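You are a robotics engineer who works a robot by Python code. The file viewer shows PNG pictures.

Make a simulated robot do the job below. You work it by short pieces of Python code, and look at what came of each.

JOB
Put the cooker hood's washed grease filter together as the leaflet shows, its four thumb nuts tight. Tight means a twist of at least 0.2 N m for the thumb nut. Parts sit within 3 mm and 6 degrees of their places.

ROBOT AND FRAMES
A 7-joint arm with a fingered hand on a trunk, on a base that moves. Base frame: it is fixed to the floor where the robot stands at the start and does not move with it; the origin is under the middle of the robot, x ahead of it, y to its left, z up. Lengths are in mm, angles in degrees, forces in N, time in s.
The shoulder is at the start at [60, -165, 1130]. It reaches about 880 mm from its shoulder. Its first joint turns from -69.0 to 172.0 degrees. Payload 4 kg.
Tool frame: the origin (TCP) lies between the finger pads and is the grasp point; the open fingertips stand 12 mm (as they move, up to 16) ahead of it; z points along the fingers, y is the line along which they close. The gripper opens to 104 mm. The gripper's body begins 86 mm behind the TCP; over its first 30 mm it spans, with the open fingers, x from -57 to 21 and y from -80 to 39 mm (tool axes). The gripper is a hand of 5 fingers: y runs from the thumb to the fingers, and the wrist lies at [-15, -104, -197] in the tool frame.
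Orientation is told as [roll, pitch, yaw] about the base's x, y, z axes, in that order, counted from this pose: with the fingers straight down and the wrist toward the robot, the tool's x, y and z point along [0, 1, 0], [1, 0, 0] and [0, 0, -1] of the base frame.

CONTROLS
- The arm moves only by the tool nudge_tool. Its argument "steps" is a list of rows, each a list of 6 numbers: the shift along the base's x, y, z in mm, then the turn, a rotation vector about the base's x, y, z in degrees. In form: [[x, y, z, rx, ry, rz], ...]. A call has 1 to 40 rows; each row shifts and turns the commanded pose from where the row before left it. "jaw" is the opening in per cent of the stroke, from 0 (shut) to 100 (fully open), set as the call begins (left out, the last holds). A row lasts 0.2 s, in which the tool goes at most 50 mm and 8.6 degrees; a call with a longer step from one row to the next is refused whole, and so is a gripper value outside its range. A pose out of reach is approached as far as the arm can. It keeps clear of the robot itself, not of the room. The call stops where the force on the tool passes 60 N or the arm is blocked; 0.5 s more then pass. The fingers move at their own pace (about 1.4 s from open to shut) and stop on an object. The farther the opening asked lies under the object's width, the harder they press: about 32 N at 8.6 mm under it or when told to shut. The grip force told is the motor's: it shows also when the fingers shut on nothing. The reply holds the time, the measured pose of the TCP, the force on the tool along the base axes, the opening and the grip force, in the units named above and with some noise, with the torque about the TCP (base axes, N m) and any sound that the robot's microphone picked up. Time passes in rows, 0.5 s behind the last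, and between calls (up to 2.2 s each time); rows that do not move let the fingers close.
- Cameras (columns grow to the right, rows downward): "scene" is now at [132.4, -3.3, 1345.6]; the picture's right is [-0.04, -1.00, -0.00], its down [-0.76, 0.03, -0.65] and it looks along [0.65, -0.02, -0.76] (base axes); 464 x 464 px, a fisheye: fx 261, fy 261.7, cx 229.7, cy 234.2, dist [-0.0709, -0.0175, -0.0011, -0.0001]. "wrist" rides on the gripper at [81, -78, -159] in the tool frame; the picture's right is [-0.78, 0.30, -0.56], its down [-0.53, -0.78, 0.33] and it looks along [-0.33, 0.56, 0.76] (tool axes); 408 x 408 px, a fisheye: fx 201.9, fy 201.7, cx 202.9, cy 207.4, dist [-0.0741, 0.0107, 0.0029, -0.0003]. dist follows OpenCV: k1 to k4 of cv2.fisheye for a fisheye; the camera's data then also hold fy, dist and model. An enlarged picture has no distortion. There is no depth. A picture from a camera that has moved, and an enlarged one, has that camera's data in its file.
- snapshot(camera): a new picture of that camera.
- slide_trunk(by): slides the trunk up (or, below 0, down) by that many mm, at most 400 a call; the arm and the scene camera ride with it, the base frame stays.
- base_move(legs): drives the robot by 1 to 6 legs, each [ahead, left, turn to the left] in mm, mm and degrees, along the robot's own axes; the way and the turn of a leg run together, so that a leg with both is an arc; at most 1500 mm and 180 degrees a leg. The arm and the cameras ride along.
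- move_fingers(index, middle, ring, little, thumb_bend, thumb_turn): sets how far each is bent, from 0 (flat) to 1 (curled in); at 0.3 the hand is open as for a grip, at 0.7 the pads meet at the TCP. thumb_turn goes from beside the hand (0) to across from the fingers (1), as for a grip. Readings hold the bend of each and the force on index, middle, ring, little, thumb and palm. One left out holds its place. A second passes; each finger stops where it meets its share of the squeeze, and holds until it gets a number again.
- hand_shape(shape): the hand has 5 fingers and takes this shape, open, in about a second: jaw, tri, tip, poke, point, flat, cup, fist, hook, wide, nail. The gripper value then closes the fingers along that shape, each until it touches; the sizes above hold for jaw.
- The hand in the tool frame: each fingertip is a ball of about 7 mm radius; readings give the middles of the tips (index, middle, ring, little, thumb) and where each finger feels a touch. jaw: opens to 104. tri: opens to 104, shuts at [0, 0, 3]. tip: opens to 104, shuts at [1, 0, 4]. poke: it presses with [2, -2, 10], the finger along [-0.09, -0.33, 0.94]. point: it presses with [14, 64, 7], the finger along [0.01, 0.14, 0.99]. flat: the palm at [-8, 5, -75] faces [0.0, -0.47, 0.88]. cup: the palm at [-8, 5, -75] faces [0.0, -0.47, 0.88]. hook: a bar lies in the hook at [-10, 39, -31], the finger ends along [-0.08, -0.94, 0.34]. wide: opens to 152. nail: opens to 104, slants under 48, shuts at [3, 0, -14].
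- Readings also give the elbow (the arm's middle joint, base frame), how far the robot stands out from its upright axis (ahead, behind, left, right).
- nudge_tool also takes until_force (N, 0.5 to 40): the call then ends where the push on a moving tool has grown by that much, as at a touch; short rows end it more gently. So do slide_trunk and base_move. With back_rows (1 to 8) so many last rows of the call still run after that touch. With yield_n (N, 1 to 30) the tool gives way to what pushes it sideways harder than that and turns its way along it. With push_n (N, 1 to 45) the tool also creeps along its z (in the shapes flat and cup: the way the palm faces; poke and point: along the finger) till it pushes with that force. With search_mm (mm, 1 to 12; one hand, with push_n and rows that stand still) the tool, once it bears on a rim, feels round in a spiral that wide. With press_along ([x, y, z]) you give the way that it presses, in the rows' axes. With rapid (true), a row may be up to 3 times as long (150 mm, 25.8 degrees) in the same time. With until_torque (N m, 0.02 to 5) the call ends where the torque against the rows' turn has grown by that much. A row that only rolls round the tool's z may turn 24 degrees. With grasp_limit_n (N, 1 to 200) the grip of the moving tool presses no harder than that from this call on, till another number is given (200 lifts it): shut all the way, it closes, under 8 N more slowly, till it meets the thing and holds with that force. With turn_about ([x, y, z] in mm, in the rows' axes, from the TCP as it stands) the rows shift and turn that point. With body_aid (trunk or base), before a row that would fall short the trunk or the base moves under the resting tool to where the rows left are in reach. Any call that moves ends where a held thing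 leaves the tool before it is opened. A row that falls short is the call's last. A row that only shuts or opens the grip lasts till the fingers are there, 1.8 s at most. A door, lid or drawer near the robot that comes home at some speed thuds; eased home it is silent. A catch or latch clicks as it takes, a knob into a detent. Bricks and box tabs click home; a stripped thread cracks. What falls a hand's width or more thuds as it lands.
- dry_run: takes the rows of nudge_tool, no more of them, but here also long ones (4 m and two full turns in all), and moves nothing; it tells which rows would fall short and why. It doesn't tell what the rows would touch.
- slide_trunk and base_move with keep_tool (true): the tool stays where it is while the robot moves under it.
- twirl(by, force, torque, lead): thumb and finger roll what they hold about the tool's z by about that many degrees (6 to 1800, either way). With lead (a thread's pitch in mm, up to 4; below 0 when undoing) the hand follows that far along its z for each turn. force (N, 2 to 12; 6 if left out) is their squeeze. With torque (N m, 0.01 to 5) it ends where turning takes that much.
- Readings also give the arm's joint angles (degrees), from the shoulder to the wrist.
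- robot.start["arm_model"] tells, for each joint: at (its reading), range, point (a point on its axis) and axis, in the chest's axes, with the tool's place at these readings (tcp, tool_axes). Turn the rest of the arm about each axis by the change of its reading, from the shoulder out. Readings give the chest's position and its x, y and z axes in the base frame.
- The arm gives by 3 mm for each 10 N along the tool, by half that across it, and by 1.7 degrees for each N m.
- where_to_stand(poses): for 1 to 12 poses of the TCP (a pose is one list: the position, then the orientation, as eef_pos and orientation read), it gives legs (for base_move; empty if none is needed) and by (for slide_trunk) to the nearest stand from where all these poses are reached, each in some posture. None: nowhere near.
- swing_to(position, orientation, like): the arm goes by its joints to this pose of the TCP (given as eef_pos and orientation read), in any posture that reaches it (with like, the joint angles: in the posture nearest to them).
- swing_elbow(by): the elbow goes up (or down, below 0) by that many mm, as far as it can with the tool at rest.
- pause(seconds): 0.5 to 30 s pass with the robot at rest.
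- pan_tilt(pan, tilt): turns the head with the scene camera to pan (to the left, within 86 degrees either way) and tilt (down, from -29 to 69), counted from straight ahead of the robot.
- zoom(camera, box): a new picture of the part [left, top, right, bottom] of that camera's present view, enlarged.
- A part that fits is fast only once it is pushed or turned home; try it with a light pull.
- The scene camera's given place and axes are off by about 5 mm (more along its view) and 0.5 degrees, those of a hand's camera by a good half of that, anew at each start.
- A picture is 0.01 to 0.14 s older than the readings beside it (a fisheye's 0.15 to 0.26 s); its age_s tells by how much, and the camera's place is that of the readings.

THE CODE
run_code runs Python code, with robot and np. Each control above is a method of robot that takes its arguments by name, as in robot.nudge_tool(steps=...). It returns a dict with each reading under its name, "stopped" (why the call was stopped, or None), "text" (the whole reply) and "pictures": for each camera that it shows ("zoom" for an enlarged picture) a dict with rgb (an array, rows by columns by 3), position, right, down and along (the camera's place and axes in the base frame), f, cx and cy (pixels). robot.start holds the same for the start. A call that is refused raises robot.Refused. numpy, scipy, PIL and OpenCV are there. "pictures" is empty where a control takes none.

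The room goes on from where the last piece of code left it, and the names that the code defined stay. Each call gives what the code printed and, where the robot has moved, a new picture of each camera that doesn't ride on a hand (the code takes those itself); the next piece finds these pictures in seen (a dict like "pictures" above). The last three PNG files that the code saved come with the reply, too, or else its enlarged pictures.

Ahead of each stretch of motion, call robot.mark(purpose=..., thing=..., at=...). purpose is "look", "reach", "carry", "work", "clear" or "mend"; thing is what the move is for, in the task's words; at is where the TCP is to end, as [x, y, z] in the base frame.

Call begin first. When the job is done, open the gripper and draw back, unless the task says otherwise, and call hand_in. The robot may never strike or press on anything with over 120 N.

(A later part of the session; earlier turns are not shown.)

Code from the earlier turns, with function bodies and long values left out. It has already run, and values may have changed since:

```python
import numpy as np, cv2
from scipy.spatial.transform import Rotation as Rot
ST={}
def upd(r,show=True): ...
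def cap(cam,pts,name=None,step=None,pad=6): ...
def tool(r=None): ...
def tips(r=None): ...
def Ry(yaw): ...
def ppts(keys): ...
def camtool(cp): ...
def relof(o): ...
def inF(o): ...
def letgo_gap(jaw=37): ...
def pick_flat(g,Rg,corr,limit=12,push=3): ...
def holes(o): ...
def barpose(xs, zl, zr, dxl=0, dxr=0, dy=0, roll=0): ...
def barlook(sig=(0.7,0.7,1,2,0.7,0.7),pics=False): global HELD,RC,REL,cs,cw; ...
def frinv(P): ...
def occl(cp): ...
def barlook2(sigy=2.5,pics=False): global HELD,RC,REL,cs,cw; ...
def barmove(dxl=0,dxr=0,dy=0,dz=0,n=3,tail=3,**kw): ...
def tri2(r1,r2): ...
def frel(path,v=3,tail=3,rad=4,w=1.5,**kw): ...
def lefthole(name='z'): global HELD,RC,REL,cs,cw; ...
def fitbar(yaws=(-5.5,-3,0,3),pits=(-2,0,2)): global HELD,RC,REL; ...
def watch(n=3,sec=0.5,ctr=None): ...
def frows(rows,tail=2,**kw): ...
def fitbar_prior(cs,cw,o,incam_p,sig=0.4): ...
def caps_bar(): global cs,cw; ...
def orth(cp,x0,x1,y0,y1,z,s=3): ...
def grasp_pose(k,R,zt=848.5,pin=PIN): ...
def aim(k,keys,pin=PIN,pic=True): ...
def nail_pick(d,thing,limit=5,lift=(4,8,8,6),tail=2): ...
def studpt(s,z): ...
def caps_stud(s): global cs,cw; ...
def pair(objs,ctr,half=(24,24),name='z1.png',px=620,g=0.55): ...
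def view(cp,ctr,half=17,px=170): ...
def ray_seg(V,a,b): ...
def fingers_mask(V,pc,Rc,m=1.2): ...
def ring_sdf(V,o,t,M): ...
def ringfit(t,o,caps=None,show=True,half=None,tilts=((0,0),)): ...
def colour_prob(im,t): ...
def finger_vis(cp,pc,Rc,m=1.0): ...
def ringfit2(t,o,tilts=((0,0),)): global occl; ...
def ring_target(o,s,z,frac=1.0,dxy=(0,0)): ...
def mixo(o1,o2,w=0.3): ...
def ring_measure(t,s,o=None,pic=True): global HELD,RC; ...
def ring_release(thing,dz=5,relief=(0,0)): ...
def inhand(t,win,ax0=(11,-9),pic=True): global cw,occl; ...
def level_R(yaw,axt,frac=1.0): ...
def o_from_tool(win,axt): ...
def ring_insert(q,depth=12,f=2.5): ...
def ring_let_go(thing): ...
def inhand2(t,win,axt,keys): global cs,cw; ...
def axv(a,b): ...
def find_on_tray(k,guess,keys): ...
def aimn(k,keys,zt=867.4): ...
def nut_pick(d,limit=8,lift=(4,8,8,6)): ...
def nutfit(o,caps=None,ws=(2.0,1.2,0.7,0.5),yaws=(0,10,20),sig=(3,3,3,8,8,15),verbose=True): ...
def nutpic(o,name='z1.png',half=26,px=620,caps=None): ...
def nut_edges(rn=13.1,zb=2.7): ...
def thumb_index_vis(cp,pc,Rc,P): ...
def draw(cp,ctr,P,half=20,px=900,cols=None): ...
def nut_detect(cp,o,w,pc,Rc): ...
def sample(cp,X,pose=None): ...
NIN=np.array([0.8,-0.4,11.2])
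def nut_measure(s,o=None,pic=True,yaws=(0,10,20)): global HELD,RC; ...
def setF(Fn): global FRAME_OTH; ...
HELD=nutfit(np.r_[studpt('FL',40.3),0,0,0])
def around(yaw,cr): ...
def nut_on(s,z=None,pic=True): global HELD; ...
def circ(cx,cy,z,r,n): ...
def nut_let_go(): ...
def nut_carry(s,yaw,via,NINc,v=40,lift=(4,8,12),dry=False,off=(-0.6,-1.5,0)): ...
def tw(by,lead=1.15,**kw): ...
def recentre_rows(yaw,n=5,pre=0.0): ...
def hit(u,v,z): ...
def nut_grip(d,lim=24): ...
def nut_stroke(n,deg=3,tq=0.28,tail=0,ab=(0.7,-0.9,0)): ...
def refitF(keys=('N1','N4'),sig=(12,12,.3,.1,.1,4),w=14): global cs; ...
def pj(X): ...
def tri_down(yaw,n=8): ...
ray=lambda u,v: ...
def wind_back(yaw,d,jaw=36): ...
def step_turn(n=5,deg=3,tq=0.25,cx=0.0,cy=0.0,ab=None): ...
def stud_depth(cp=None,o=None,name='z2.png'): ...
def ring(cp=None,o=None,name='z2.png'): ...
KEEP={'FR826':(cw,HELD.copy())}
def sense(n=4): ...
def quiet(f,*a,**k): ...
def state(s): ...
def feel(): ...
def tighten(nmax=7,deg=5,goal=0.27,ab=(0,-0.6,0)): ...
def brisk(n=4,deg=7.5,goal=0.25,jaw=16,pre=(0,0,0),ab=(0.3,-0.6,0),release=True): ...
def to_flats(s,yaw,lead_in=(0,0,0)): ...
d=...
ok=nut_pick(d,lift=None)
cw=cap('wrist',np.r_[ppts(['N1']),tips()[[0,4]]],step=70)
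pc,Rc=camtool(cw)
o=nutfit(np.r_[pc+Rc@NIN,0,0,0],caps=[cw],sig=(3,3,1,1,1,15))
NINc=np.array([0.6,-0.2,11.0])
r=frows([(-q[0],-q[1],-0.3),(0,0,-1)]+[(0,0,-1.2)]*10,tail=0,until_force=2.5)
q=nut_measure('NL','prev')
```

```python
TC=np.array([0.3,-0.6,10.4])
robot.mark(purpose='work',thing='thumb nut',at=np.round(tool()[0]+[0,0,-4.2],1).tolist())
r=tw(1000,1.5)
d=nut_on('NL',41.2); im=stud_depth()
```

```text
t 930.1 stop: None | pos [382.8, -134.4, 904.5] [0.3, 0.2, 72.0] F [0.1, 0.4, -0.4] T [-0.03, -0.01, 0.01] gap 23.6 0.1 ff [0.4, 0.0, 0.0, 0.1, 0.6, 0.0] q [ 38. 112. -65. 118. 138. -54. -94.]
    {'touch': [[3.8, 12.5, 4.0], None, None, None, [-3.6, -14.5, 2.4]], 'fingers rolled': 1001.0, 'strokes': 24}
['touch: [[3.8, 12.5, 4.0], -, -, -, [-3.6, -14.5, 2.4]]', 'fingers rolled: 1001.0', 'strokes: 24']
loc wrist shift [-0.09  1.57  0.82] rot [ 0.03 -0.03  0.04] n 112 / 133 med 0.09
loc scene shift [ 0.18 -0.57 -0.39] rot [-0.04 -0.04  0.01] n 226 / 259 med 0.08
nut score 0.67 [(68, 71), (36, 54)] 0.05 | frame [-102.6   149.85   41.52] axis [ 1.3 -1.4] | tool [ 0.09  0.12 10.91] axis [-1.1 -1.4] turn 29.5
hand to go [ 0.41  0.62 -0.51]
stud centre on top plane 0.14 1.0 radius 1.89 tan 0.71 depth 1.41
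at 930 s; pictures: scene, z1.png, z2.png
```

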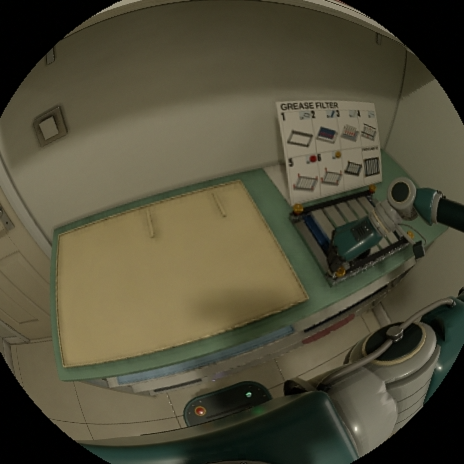

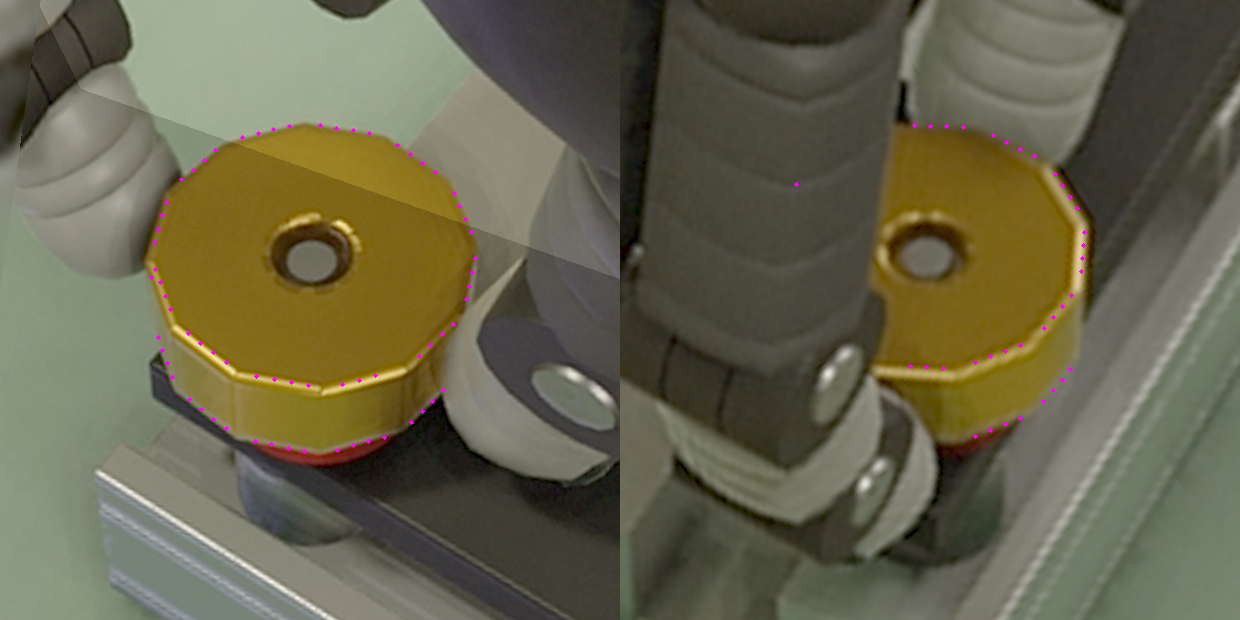

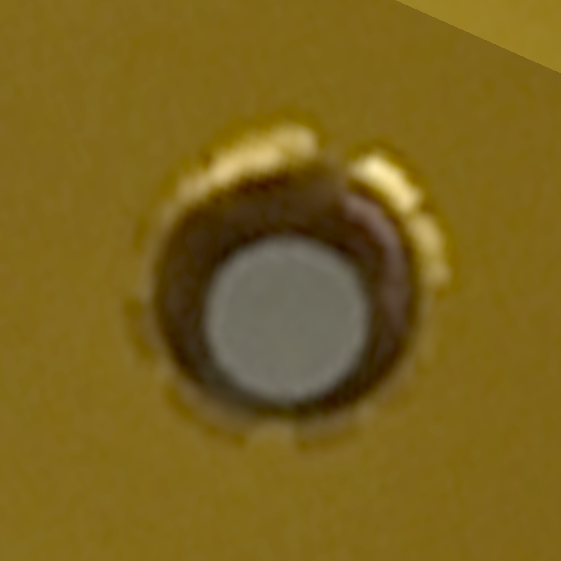

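```python
robot.mark(purpose='work',thing='thumb nut',at=np.round(tool()[0],1).tolist())
r=robot.twirl(by=200,force=8); upd(r); print([l for l in r['text'].split('\n')][-4:])
d=nut_on('NL',40.8); im=stud_depth()
```

```text
t 939.0 stop: it turns too hard, or the strokes slip, at about 0.15 N m | pos [382.9, -134.3, 904.6] [0.3, 0.2, 72.0] F [0.1, -0.4, 0.3] T [-0.02, 0.06, 0.03] gap 30.7 0.1 ff [0.0, 0.0, 0.0, 0.0, 0.0, 0.0] q [ 38. 112. -65. 118. 138. -54. -94.]
    {'mean force': [-0.28, -2.56, -0.32], 'fingers rolled': 110.0, 'strokes': 3}
['head pan, tilt: [-21.9, 51.9]', 'fingers rolled: 110.0', 'strokes: 3', 'stopped: it turns too hard, or the strokes slip, at about 0.15 N m']
loc wrist shift [0.   1.56 0.93] rot [ 0.02 -0.01  0.04] n 109 / 133 med 0.1
loc scene shift [ 0.24 -0.55 -0.19] rot [-0.06 -0.04 -0.  ] n 225 / 258 med 0.08
nut score 0.73 [(66, 68), (52, 66)] 0.05 | frame [-102.59  149.83   41.27] axis [ 1.4 -1.1] | tool [ 0.22 -0.03 11.32] axis [-1.2 -1.1] turn 9.1
hand to go [ 0.24  0.52 -0.92]
stud centre on top plane 0.14 0.73 radius 1.91 tan 0.71 depth 1.03
at 939 s; pictures: scene, z1.png, z2.png
```

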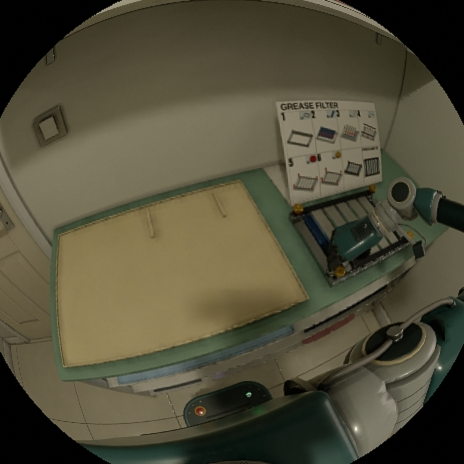

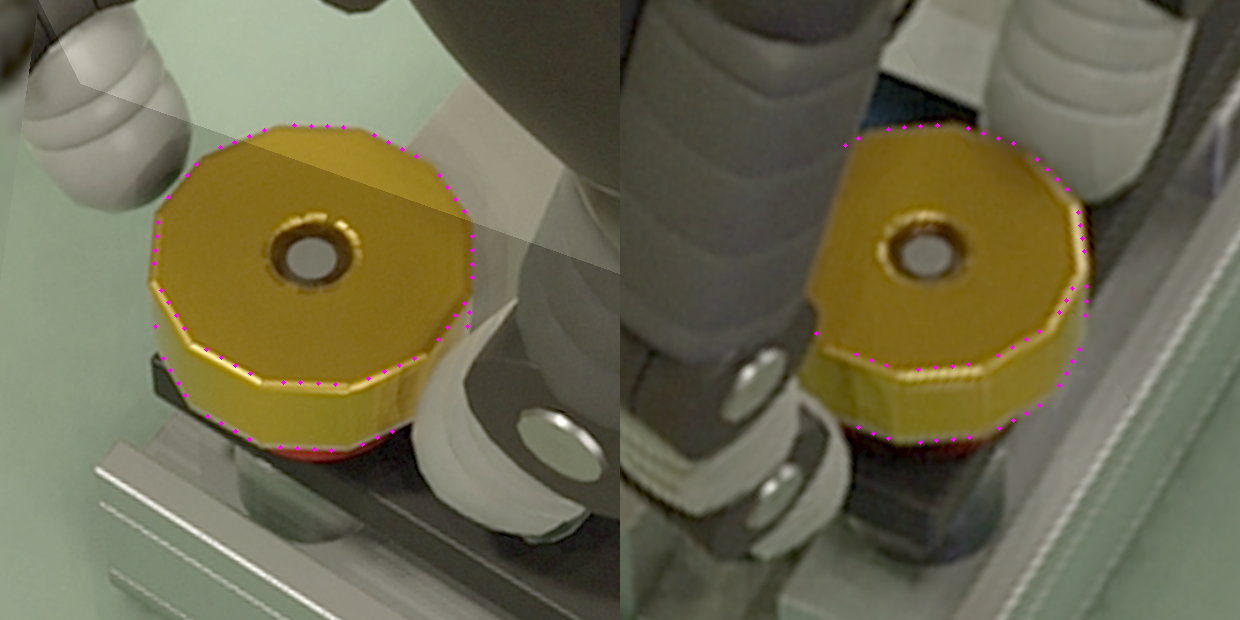

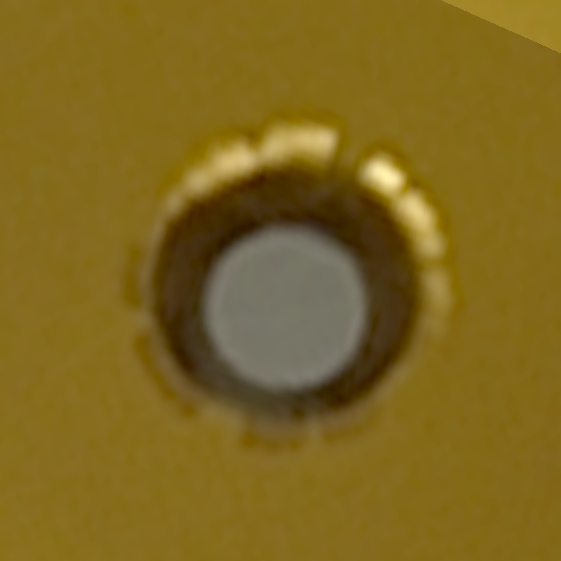

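```python
pc,Rc=camtool(cw); p,R=tool(); Rn=Ry(85); g=HELD[:3]-Rn@TC+(p-pc); dp=g-p; print(dp)
rv=Rot.from_matrix(Rn@R.T).as_rotvec(degrees=True)
robot.mark(purpose='work',thing='thumb nut',at=np.round(g,1).tolist())
r=upd(robot.nudge_tool(steps=[np.r_[dp*.2,rv*.2].tolist(),np.r_[dp*.4,rv*.4].tolist(),np.r_[dp*.4,rv*.4].tolist(),[0]*6,[0]*6],jaw=35)); print(r['fingertips'])
d=nut_on('NL',41.0); print(inF(HELD))
```

```text
[ 0.05  0.58 -0.92]
t 940.3 stop: None | pos [382.2, -134.4, 902.4] [-0.2, -0.2, 85.1] F [0.0, -0.3, 0.1] T [0.01, -0.01, -0.02] gap 36.9 0.0 ff [0.1, 0.1, 0.1, 0.1, 0.1, 0.0] q [  38.  108.  -63.  116.  135.  -64. -101.]
    {'mean force': [-0.5, -0.07, 0.23], "joints allow a turn about the tool's z of": [90.0, -120.0]}
[[0.4, 25.5, 4.0], [-9.2, -3.8, -46.7], [-24.7, -7.0, -54.9], [-37.4, -9.0, -62.3], [0.1, -25.1, 3.1]]
loc wrist shift [1.13 0.97 0.28] rot [ 0.07 -0.1  -0.11] n 81 / 99 med 0.15
loc scene shift [ 0.18  0.   -0.3 ] rot [-0.03 -0.02 -0.02] n 217 / 248 med 0.07
nut score 0.65 [(68, 70), (44, 68)] 0.06 | frame [-102.07  150.05   41.17] axis [ 1.1 -0.9] | tool [-0.23 -0.52  9.99] axis [-1.2 -0.7] turn 9.3
hand to go [0.54 0.04 0.41]
[-102.07  150.05   41.17    1.15    0.74   18.55]
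at 940 s; pictures: scene, z1.png
```

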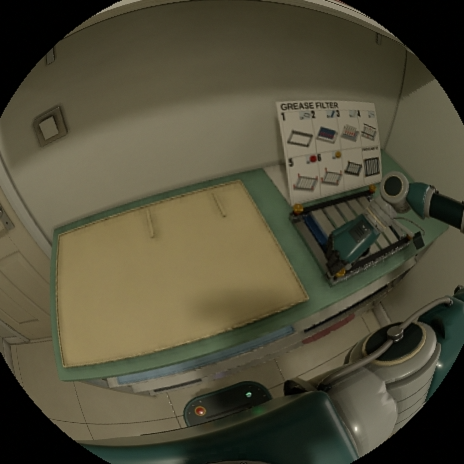

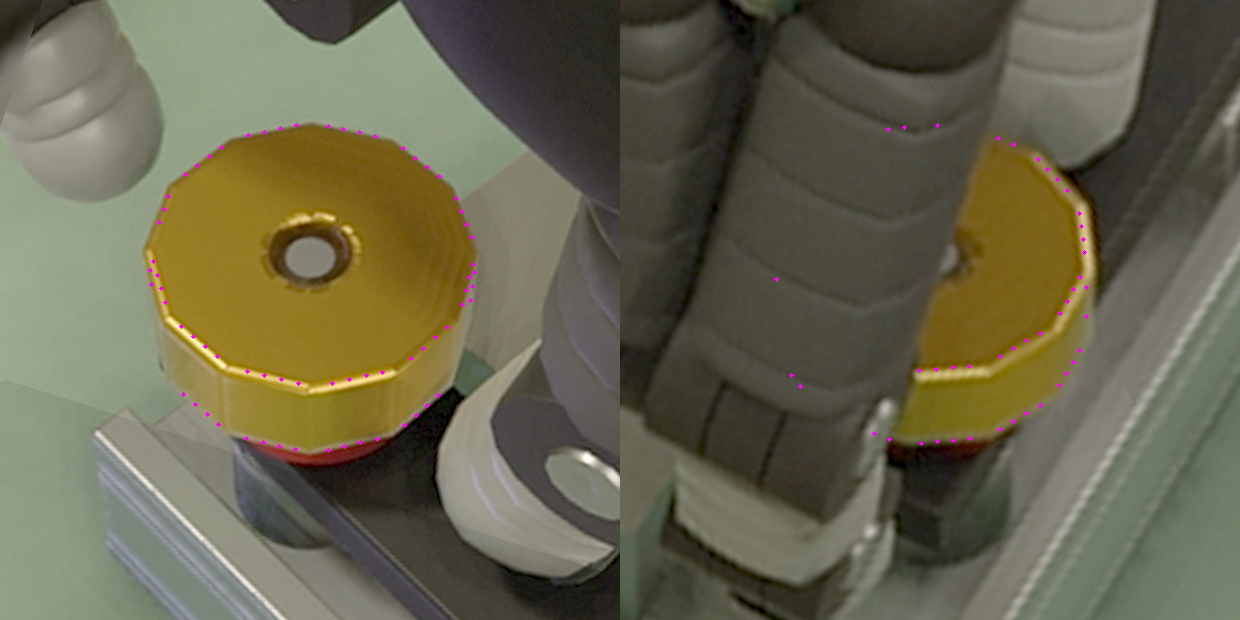

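```python
o_=brisk(n=7,deg=8,goal=0.28,jaw=14,pre=(0,0,0.2),ab=(0,-0.5,0))
d=nut_on('NL',40.8); print(inF(HELD)); im=stud_depth()
```

```text
t 941.6 pos [382.2, -134.5, 902.5] yaw 84.2 Tz 0.03 Ftool [-0.2 -2.7 -0.6] gap 20.6 ff 25.9 28.8 tipx 1.4 -1.0 touch [[0.4, 12.7, 2.9], [0.2, -13.4, 1.9]] 
t 943.7 pos [382.4, -134.8, 903.0] yaw 28.3 Tz 0.15 Ftool [-0.7 -1.  -0.4] gap 20.4 ff 14.6 15.9 tipx 0.3 4.4 touch [[0.2, 12.0, 2.5], [3.5, -12.8, 2.6]] 
t 945.8 pos [383.3, -134.2, 903.1] yaw 28.2 Tz 0.03 Ftool [-0.1 -0.5  0.1] gap 38.2 ff 0.1 0.1 tipx 0.0 0.8 touch [] 
loc wrist shift [-0.33  0.33  0.77] rot [-0.02  0.   -0.02] n 176 / 227 med 0.11
loc scene shift [ 0.6   0.21 -0.13] rot [-0.05  0.03  0.  ] n 165 / 210 med 0.16
nut score 0.79 [(71, 71), (66, 68)] 0.07 | frame [-102.63  149.62   40.69] axis [ 1.4 -0.6] | tool [ 0.01 -0.59  9.84] axis [-1.4  0.8] turn 5.1
hand to go [ 0.15 -0.25  0.56]
[-102.63  149.62   40.69    0.95    1.18   14.35]
stud centre on top plane -0.06 0.54 radius 1.84 tan 0.73 depth 0.74
at 946 s; pictures: scene, z1.png, z2.png
```

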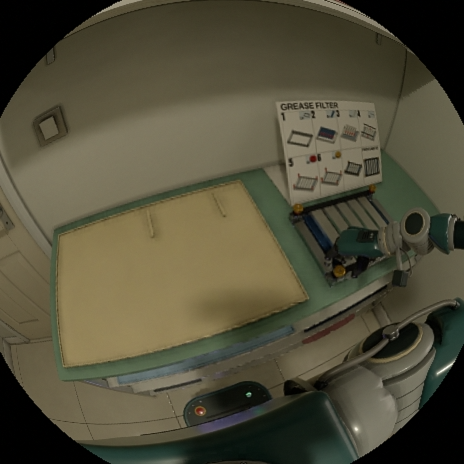

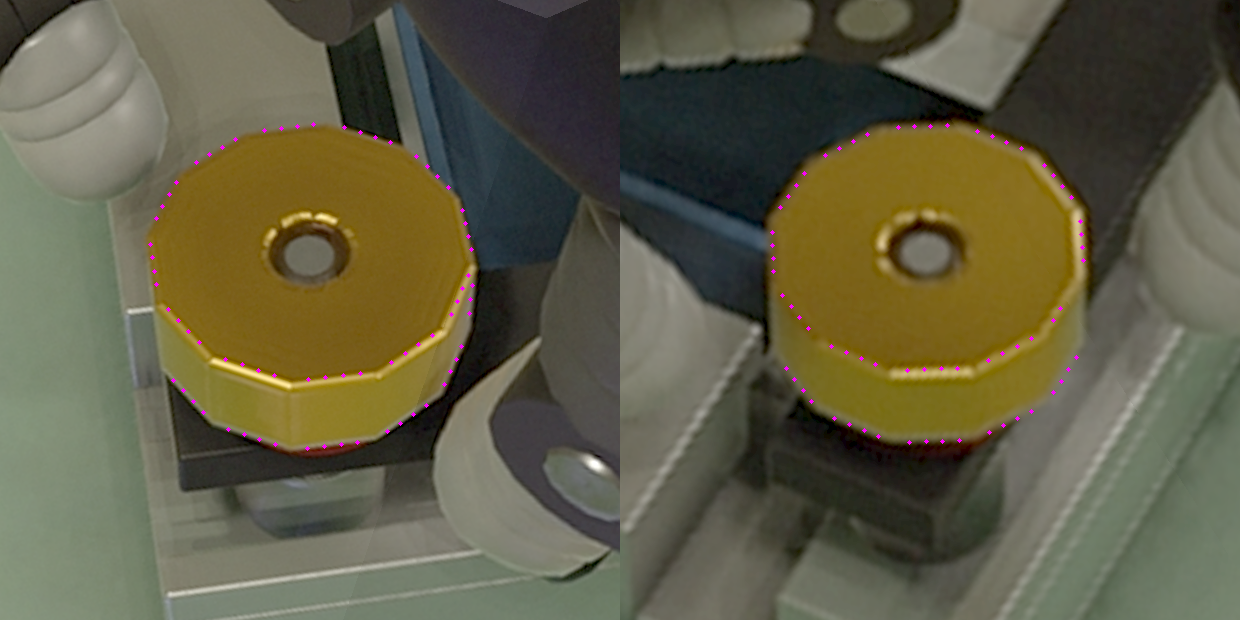

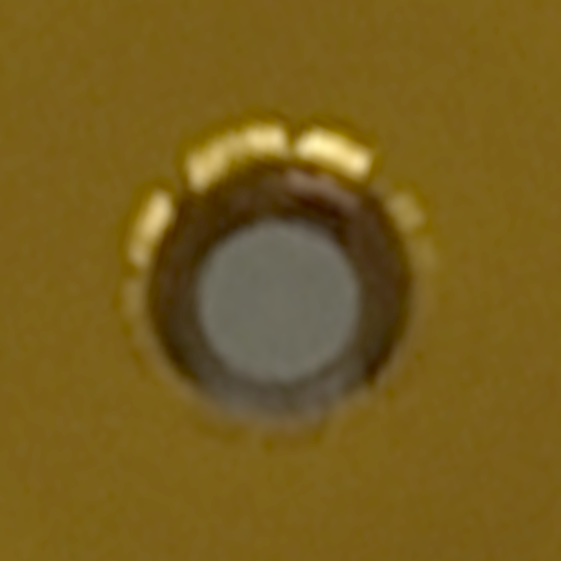

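```python
KEEP['NL946']=(cw,HELD.copy())
d=to_flats('NL',81,lead_in=(0,0,-0.3))
```

```text
t 948.1 stop: None | pos [383.5, -133.9, 903.6] [-0.3, 0.2, 81.0] F [0.1, 0.4, -0.7] T [-0.01, 0.01, 0.01] gap 38.2 0.1 ff [0.0, 0.0, 0.1, 0.0, 0.1, 0.1] q [ 42. 108. -66. 117. 134. -62. -97.]
    {'mean force': [-0.44, -0.06, 0.04], "joints allow a turn about the tool's z of": [90.0, -130.0]}
aimed [ 383.18 -133.93  903.66]
loc wrist shift [0.66 1.03 2.19] rot [ 0.04 -0.05 -0.06] n 105 / 127 med 0.08
loc scene shift [ 0.06  0.26 -0.31] rot [-0.03  0.01 -0.03] n 216 / 250 med 0.08
nut score 0.7 [(68, 70), (52, 71)] 0.07 | frame [-102.29  149.8    40.96] axis [ 1.1 -0.9] | tool [ 0.82 -0.95 11.45] axis [-1.2 -0.9] turn 7.0
hand to go [-0.57 -0.26 -1.05]
[-102.29  149.8    40.96    1.14    0.82   16.27]
at 948 s; pictures: scene, z1.png
```

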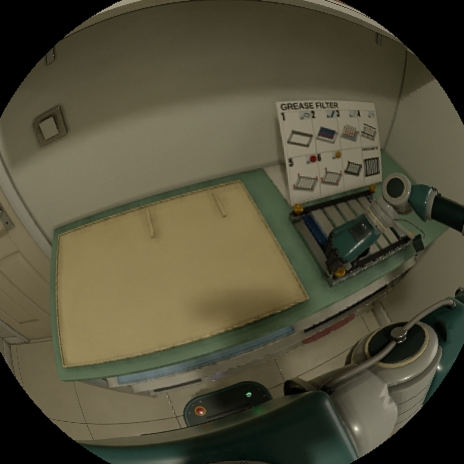

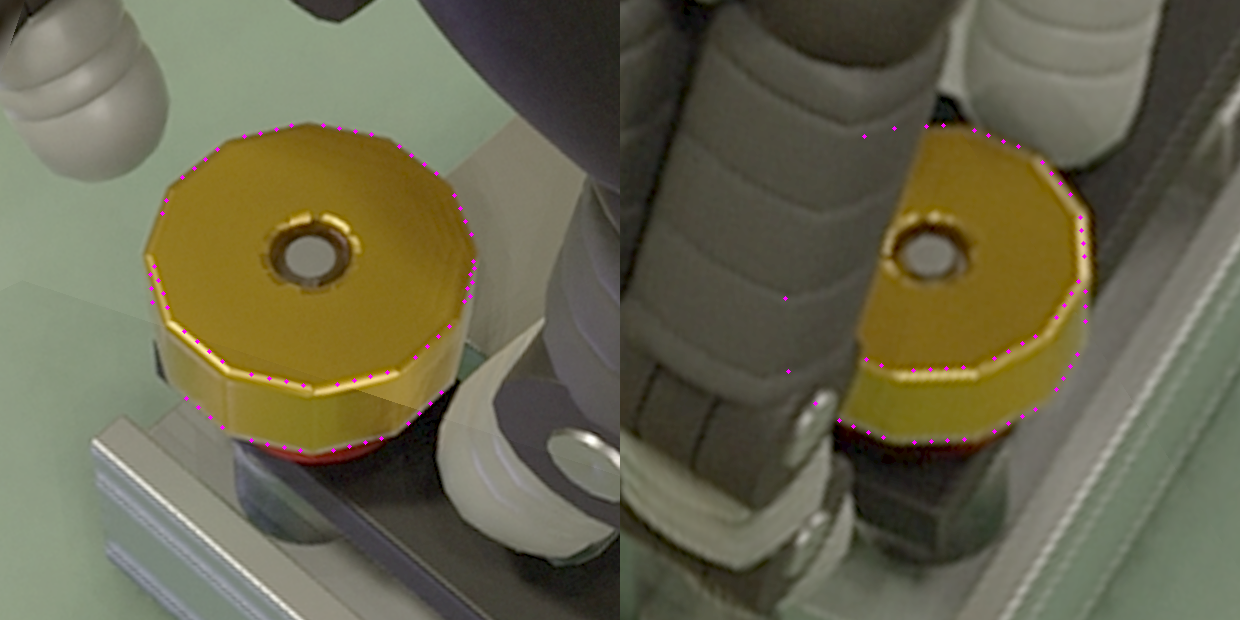

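```python
KEEP['NL948']=(cw,HELD.copy()); RINGS=[ring(name=None)]
o_=brisk(n=4,deg=8.4,goal=0.28,jaw=13,pre=(-0.7,-0.2,-1.0),ab=(0,3.0,0))
d=nut_on('NL',40.7); print(inF(HELD)); im=stud_depth()
```

```text
t 949.4 pos [382.7, -135.6, 901.5] yaw 80.0 Tz -0.02 Ftool [-1.9 -3.  -0.3] gap 21.7 ff 25.9 28.8 tipx 0.5 1.2 touch [[0.7, 12.5, 3.3], [-0.7, -13.4, 1.9]] 
t 950.7 pos [381.2, -134.0, 901.3] yaw 46.9 Tz 0.17 Ftool [ 0.1  0.1 -0.8] gap 20.1 ff 27.6 27.6 tipx 2.1 -8.3 touch [[0.8, 12.1, 3.2], [-7.0, -12.1, 0.4]] 
t 952.2 pos [381.2, -134.2, 901.5] yaw 46.4 Tz 0.0 Ftool [-0.   0.3  0.1] gap 36.1 ff 0.0 0.0 tipx 0.0 -0.7 touch [] 
loc wrist shift [2.2  2.31 0.06] rot [-0.    0.05 -0.01] n 165 / 210 med 0.09
loc scene shift [ 0.49  0.14 -0.4 ] rot [-0.04  0.03 -0.01] n 156 / 206 med 0.14
nut score 0.76 [(68, 70), (73, 74)] 0.07 | frame [-102.63  149.8    40.86] axis [ 1.6 -0.6] | tool [-0.86 -0.5   8.25] axis [-1.9  0.5] turn 26.0
hand to go [ 0.9  -0.72  2.16]
[-102.63  149.8    40.86    0.71    1.53    5.31]
stud centre on top plane 0.01 0.51 radius 1.83 tan 0.74 depth 0.69
at 952 s; pictures: scene, z1.png, z2.png
```

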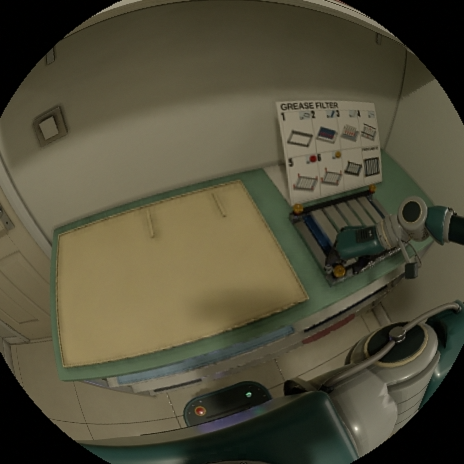

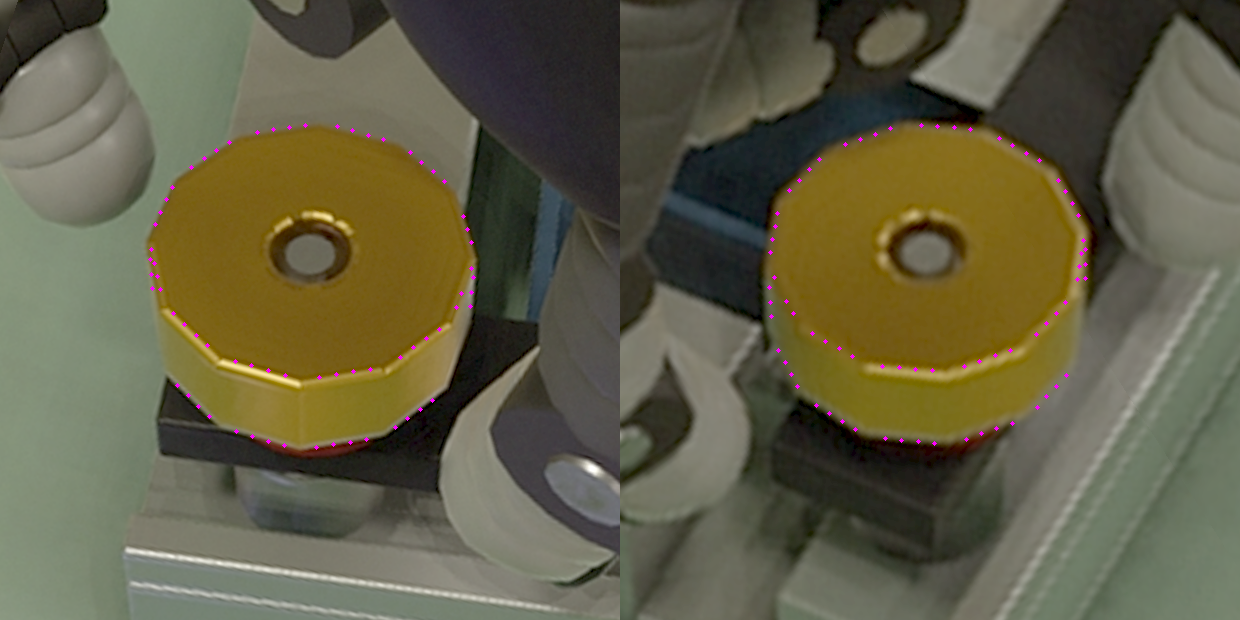

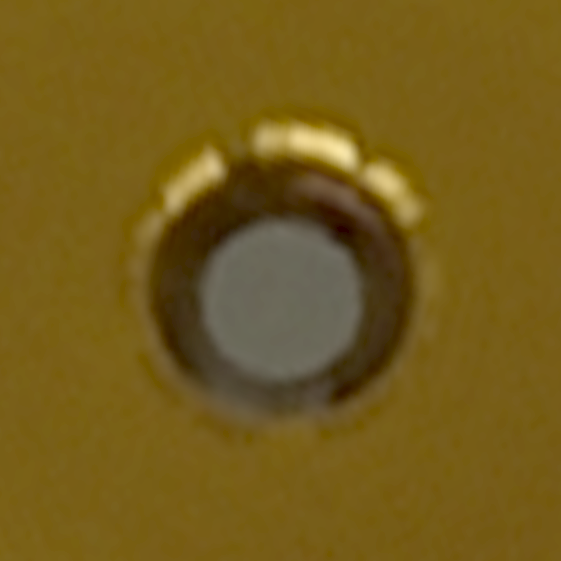

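```python
d=to_flats('NL',72,lead_in=(0,0,-0.3))
```

```text
t 953.5 stop: None | pos [381.9, -135.3, 903.6] [0.2, -0.2, 72.1] F [-0.9, -0.4, -0.2] T [-0.01, -0.01, 0.0] gap 36.5 0.0 ff [0.0, 0.0, 0.0, 0.1, 0.0, 0.1] q [ 44. 111. -69. 118. 136. -56. -92.]
    {'mean force': [-0.25, -0.31, -0.26], "joints allow a turn about the tool's z of": [80.0, -140.0]}
aimed [ 381.98 -134.7   903.66]
loc wrist shift [1.11 0.35 1.87] rot [ 0.02 -0.    0.  ] n 113 / 141 med 0.12
loc scene shift [ 0.19 -0.6  -0.32] rot [-0.05 -0.04 -0.  ] n 227 / 266 med 0.08
nut score 0.67 [(67, 70), (56, 74)] 0.08 | frame [-102.25  149.7    40.83] axis [ 1.  -1.3] | tool [-0.56  0.18 12.81] axis [-1.  -1.1] turn 26.7
hand to go [ 1.05  0.49 -2.41]
[-102.25  149.7    40.83    1.44    0.84    5.99]
at 954 s; pictures: scene, z1.png
```

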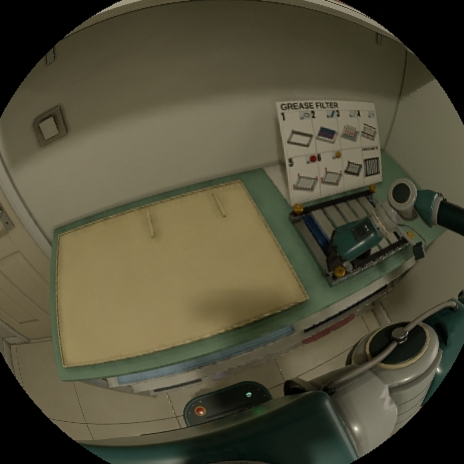

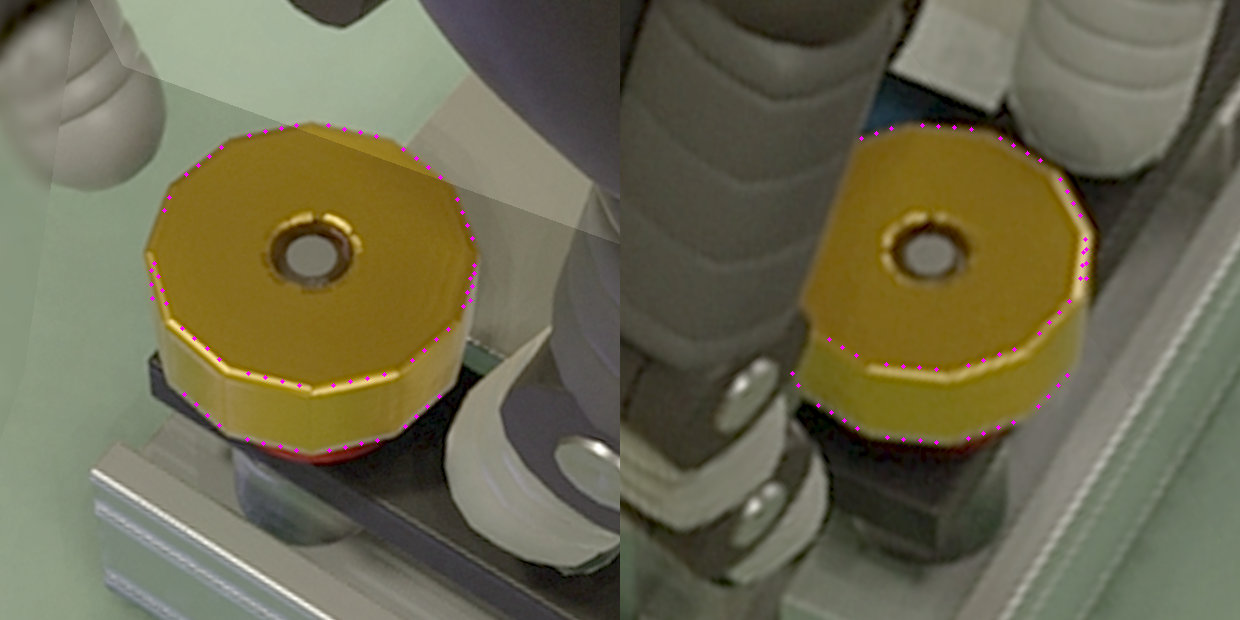

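```python
o_=brisk(n=5,deg=8.4,goal=0.28,jaw=14,pre=(0.5,0.4,-1.4),ab=(0,0.3,0))
d=nut_on('NL',40.7); print(inF(HELD))
```

```text
t 954.8 pos [382.8, -135.5, 902.6] yaw 71.3 Tz -0.09 Ftool [ 0.4 -1.4 -0.5] gap 17.8 ff 25.5 26.7 tipx 0.4 0.6 touch [[1.0, 11.9, 4.1], [0.3, -13.4, 2.4]] 
t 956.3 pos [381.4, -133.3, 901.9] yaw 29.6 Tz 0.15 Ftool [ 1.1  0.1 -0.9] gap 17.8 ff 22.3 21.4 tipx 4.2 -7.6 touch [[3.0, 9.8, 3.3], [-5.6, -13.0, 1.5]] 
t 957.8 pos [381.4, -133.7, 901.5] yaw 29.4 Tz -0.01 Ftool [ 0.  -0.4  0.7] gap 37.2 ff 0.0 0.0 tipx -0.1 -0.6 touch [] 
loc wrist shift [0.9  2.04 0.16] rot [-0.02 -0.04 -0.02] n 179 / 228 med 0.11
loc scene shift [ 0.51  0.17 -0.17] rot [-0.05  0.03  0.  ] n 155 / 205 med 0.19
nut score 0.67 [(69, 71), (62, 74)] 0.09 | frame [-102.89  149.79   40.82] axis [ 1.3 -0.8] | tool [-0.49 -1.33  8.05] axis [-1.3  0.4] turn 19.4
hand to go [-0.25 -1.05  2.35]
[-102.89  149.79   40.82    0.72    1.29   -1.3 ]
at 958 s; pictures: scene, z1.png
```

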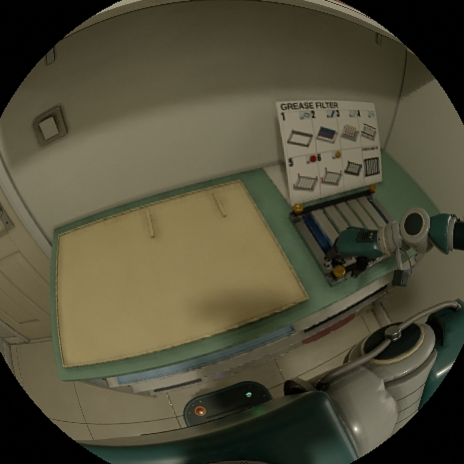

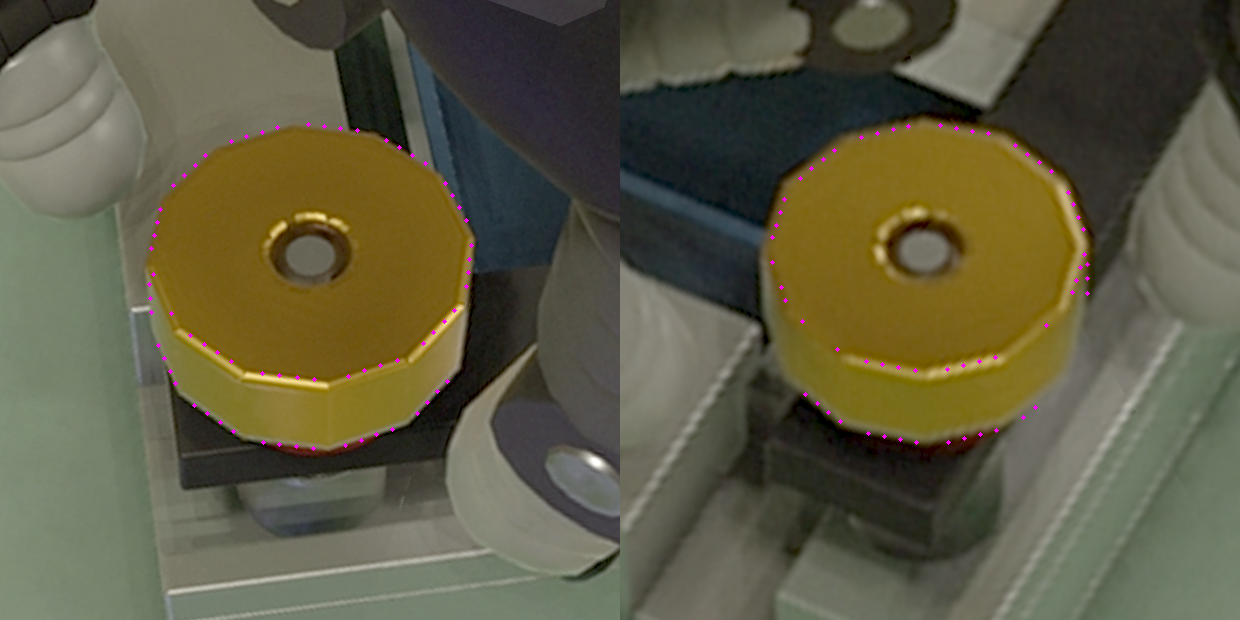

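```python
p,R=tool()
robot.mark(purpose='reach',thing='thumb nut',at=np.round(p+[-2,0,1.5],1).tolist())
r=upd(robot.nudge_tool(steps=[[0,0,6,0,0,3],[-0.5,-0.3,11,0,0,8],[-1,-0.3,8,0,0,8]]))
if not r.get('stopped'):
    r=upd(robot.hand_shape(shape='tri')); print(r['fingertips'])
    TC=np.array([-3.0,-0.5,10.3])
    d=nut_on('NL',40.7); print(inF(HELD))
```

```text
t 958.8 stop: None | pos [380.7, -133.3, 927.7] [-0.1, -0.2, 48.0] F [0.2, -0.8, 0.0] T [0.0, -0.03, -0.02] gap 37.2 0.1 ff [0.1, 0.0, 0.1, 0.0, 0.1, 0.0] q [ 42. 121. -70. 126. 140. -40. -78.]
    {"joints allow a turn about the tool's z of": [50.0, -120.0]}
t 959.7 stop: None | pos [380.6, -133.2, 927.4] [0.0, 0.0, 48.0] F [-0.2, 0.5, -0.4] T [0.0, 0.01, 0.01] gap 94.0 0.1 ff [0.0, 0.1, 0.1, 0.1, 0.1, 0.0] q [ 42. 121. -70. 126. 140. -40. -77.]
[[7.3, 59.8, 2.6], [-8.9, 52.9, 4.0], [-24.6, -6.7, -54.9], [-36.1, -7.3, -62.6], [-0.5, -59.0, 2.2]]
loc wrist shift [ 1.66  1.88 -0.09] rot [-0.01  0.07  0.04] n 110 / 158 med 0.13
loc scene shift [ 0.18 -0.48 -0.37] rot [-0.04 -0.04  0.  ] n 178 / 223 med 0.1
nut score 0.81 [(70, 71), (69, 73)] 0.05 | frame [-102.68  149.9    40.97] axis [ 1.9 -0.8] | tool [-1.12 -0.13 33.56] axis [-1.9  0.3] turn 18.5
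hand to go [ -1.17   1.57 -23.26]
[-102.68  149.9    40.97    1.62    1.26   27.8 ]
at 960 s; pictures: scene, z1.png
```

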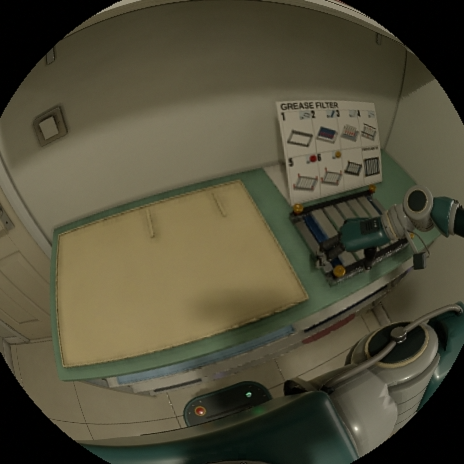

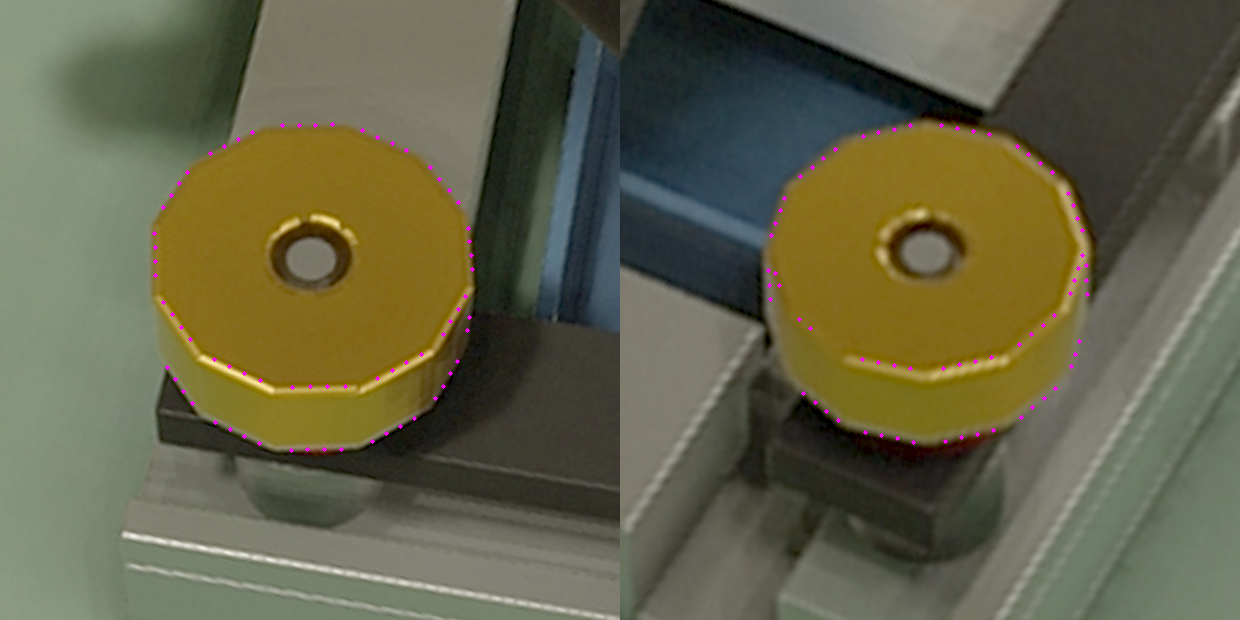

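```python
rows,g=tri_down(76); rows=rows[:-3]+[[0,0,0,0,0,-4]]+[[0]*6]*2
robot.mark(purpose='reach',thing='thumb nut',at=np.round(g,1).tolist())
r=upd(robot.nudge_tool(steps=rows,jaw=36)); print(r['fingertips'],r.get('touch'),g)
d=nut_on('NL',40.7); print(inF(HELD))
```

```text
t 962.0 stop: None | pos [378.6, -134.4, 903.6] [0.0, 0.1, 72.4] F [0.3, -0.5, 0.4] T [-0.02, 0.03, -0.01] gap 37.1 0.0 ff [0.0, 0.0, 0.1, 0.0, 0.0, 0.1] q [ 43. 112. -69. 119. 136. -56. -93.]
    {'mean force': [-0.11, -0.08, 0.08], "joints allow a turn about the tool's z of": [80.0, -140.0]}
[[9.4, 25.2, 3.5], [-8.2, 25.1, 3.9], [-24.6, -6.7, -54.9], [-35.3, -7.4, -61.8], [-0.8, -27.1, 2.6]] None [ 378.52 -132.79  904.14]
loc wrist shift [ 1.11  1.32 -0.8 ] rot [ 0.03 -0.02  0.01] n 112 / 142 med 0.11
loc scene shift [ 0.25 -0.67 -0.49] rot [-0.04 -0.03  0.01] n 213 / 250 med 0.08
nut score 0.66 [(67, 70), (40, 65)] 0.05 | frame [-102.61  149.82   40.95] axis [ 1.6 -1. ] | tool [-2.94 -0.05 11.92] axis [-1.7 -0.9] turn 19.3
hand to go [ 0.08  0.45 -1.62]
[-102.61  149.82   40.95    1.59    0.94   28.6 ]
at 962 s; pictures: scene, z1.png
```

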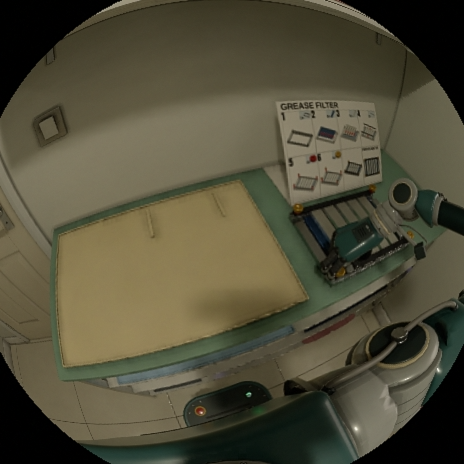

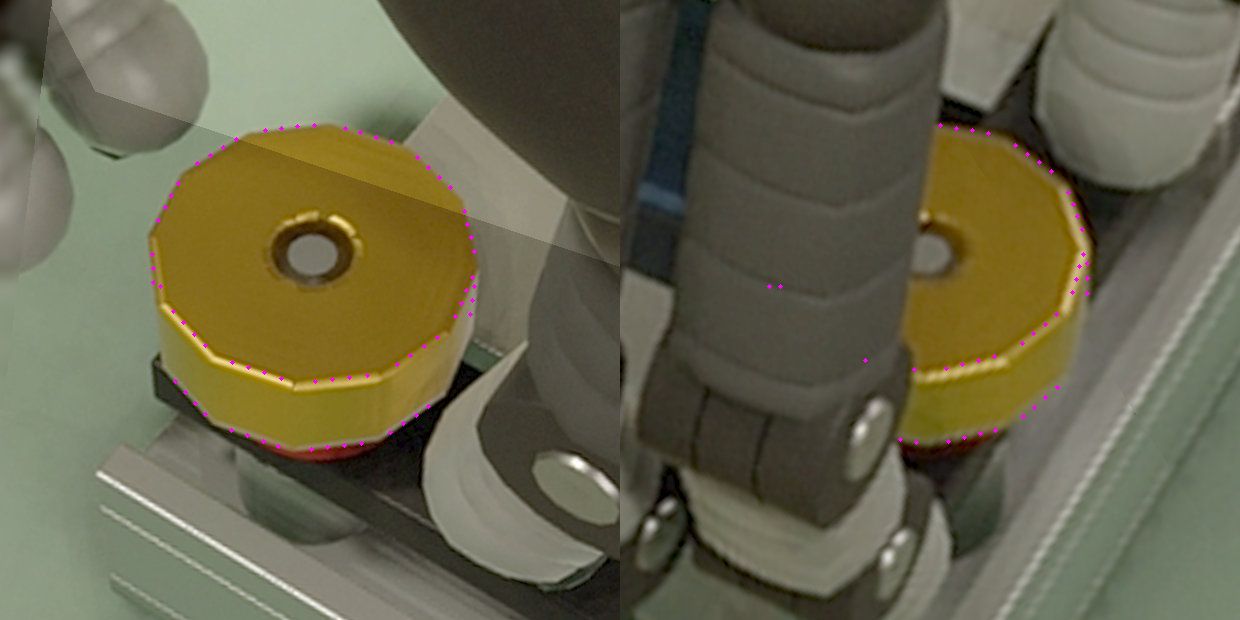

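```python
def brisk3(n=4,deg=7,goal=0.29,jaw=12,pre=(0,0,0),ab=(-3,0.5,0)):
    robot.mark(purpose='work',thing='thumb nut',at=np.round(tool()[0]+pre,1).tolist())
    ST['touch']=None
    r=robot.nudge_tool(steps=[np.r_[np.array(pre)/4,0,0,-0.3].tolist()]*4,jaw=jaw,grasp_limit_n=32); upd(r,show=False); F,c=feel(); print(r['finger forces'],r['fingertips'][1])
    ok=r['finger forces'][4]>6 and r['finger forces'][1]>3 and abs(F[0])<7
    if ok:
        R=tool()[1]; ST['touch']=None; T0=ST['ft_torque'][2]
        r=robot.nudge_tool(steps=[[0,0,-deg*1.25/360,0,0,-deg]]*n,turn_about=(R@np.array(ab,float)).tolist(),until_torque=float(np.clip(goal-T0,0.1,0.34))); upd(r,show=False); feel(); print(r['finger forces'],r['fingertips'][1])
    out=dict(ST)
    r=robot.nudge_tool(steps=[[0]*6],jaw=36); upd(r,show=False); ST['touch']=None; feel()
    return out
o_=brisk3(pre=(0,0.2,-1.0))
d=nut_on('NL',40.7); print(inF(HELD))
```

```text
t 963.3 pos [377.5, -134.5, 903.8] yaw 71.2 Tz 0.01 Ftool [ 0.4 -2.7 -2.1] gap 17.5 ff 10.0 26.9 tipx 7.7 0.4 touch [[5.5, 8.5, 3.0], [-7.4, 12.2, 2.6], [-0.7, -11.3, 2.7]] 
[10.0, 14.9, 0.0, 0.1, 26.9, 0.0] [-8.7, 16.2, 3.2]
t 964.7 pos [378.0, -132.8, 903.6] yaw 43.3 Tz 0.21 Ftool [ 1.1 -2.8  0.3] gap 17.4 ff 5.5 18.2 tipx 9.1 -3.7 touch [[5.0, 7.5, 1.9], [-7.3, 12.8, 3.4], [-4.2, -11.6, 2.5]] 
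[5.5, 11.9, 0.1, 0.1, 18.2, 0.0] [-6.6, 18.1, 4.2]
t 966.2 pos [379.4, -133.1, 903.1] yaw 42.9 Tz -0.03 Ftool [-0.4 -0.1  0.4] gap 36.1 ff 0.1 0.0 tipx 8.9 0.0 touch [] 
loc wrist shift [ 1.38  0.8  -0.47] rot [-0.03 -0.02  0.04] n 180 / 225 med 0.12
loc scene shift [ 0.57  0.43 -0.34] rot [-0.03  0.04  0.  ] n 150 / 197 med 0.15
nut score 0.76 [(74, 74), (67, 71)] 0.08 | frame [-102.65  149.78   40.57] axis [ 1.3 -0.8] | tool [-3.49 -0.38 10.23] axis [-1.5  0. ] turn 9.2
hand to go [ 0.43 -0.28  0.06]
[-102.65  149.78   40.57    1.14    1.03   18.44]
at 966 s; pictures: scene, z1.png
```

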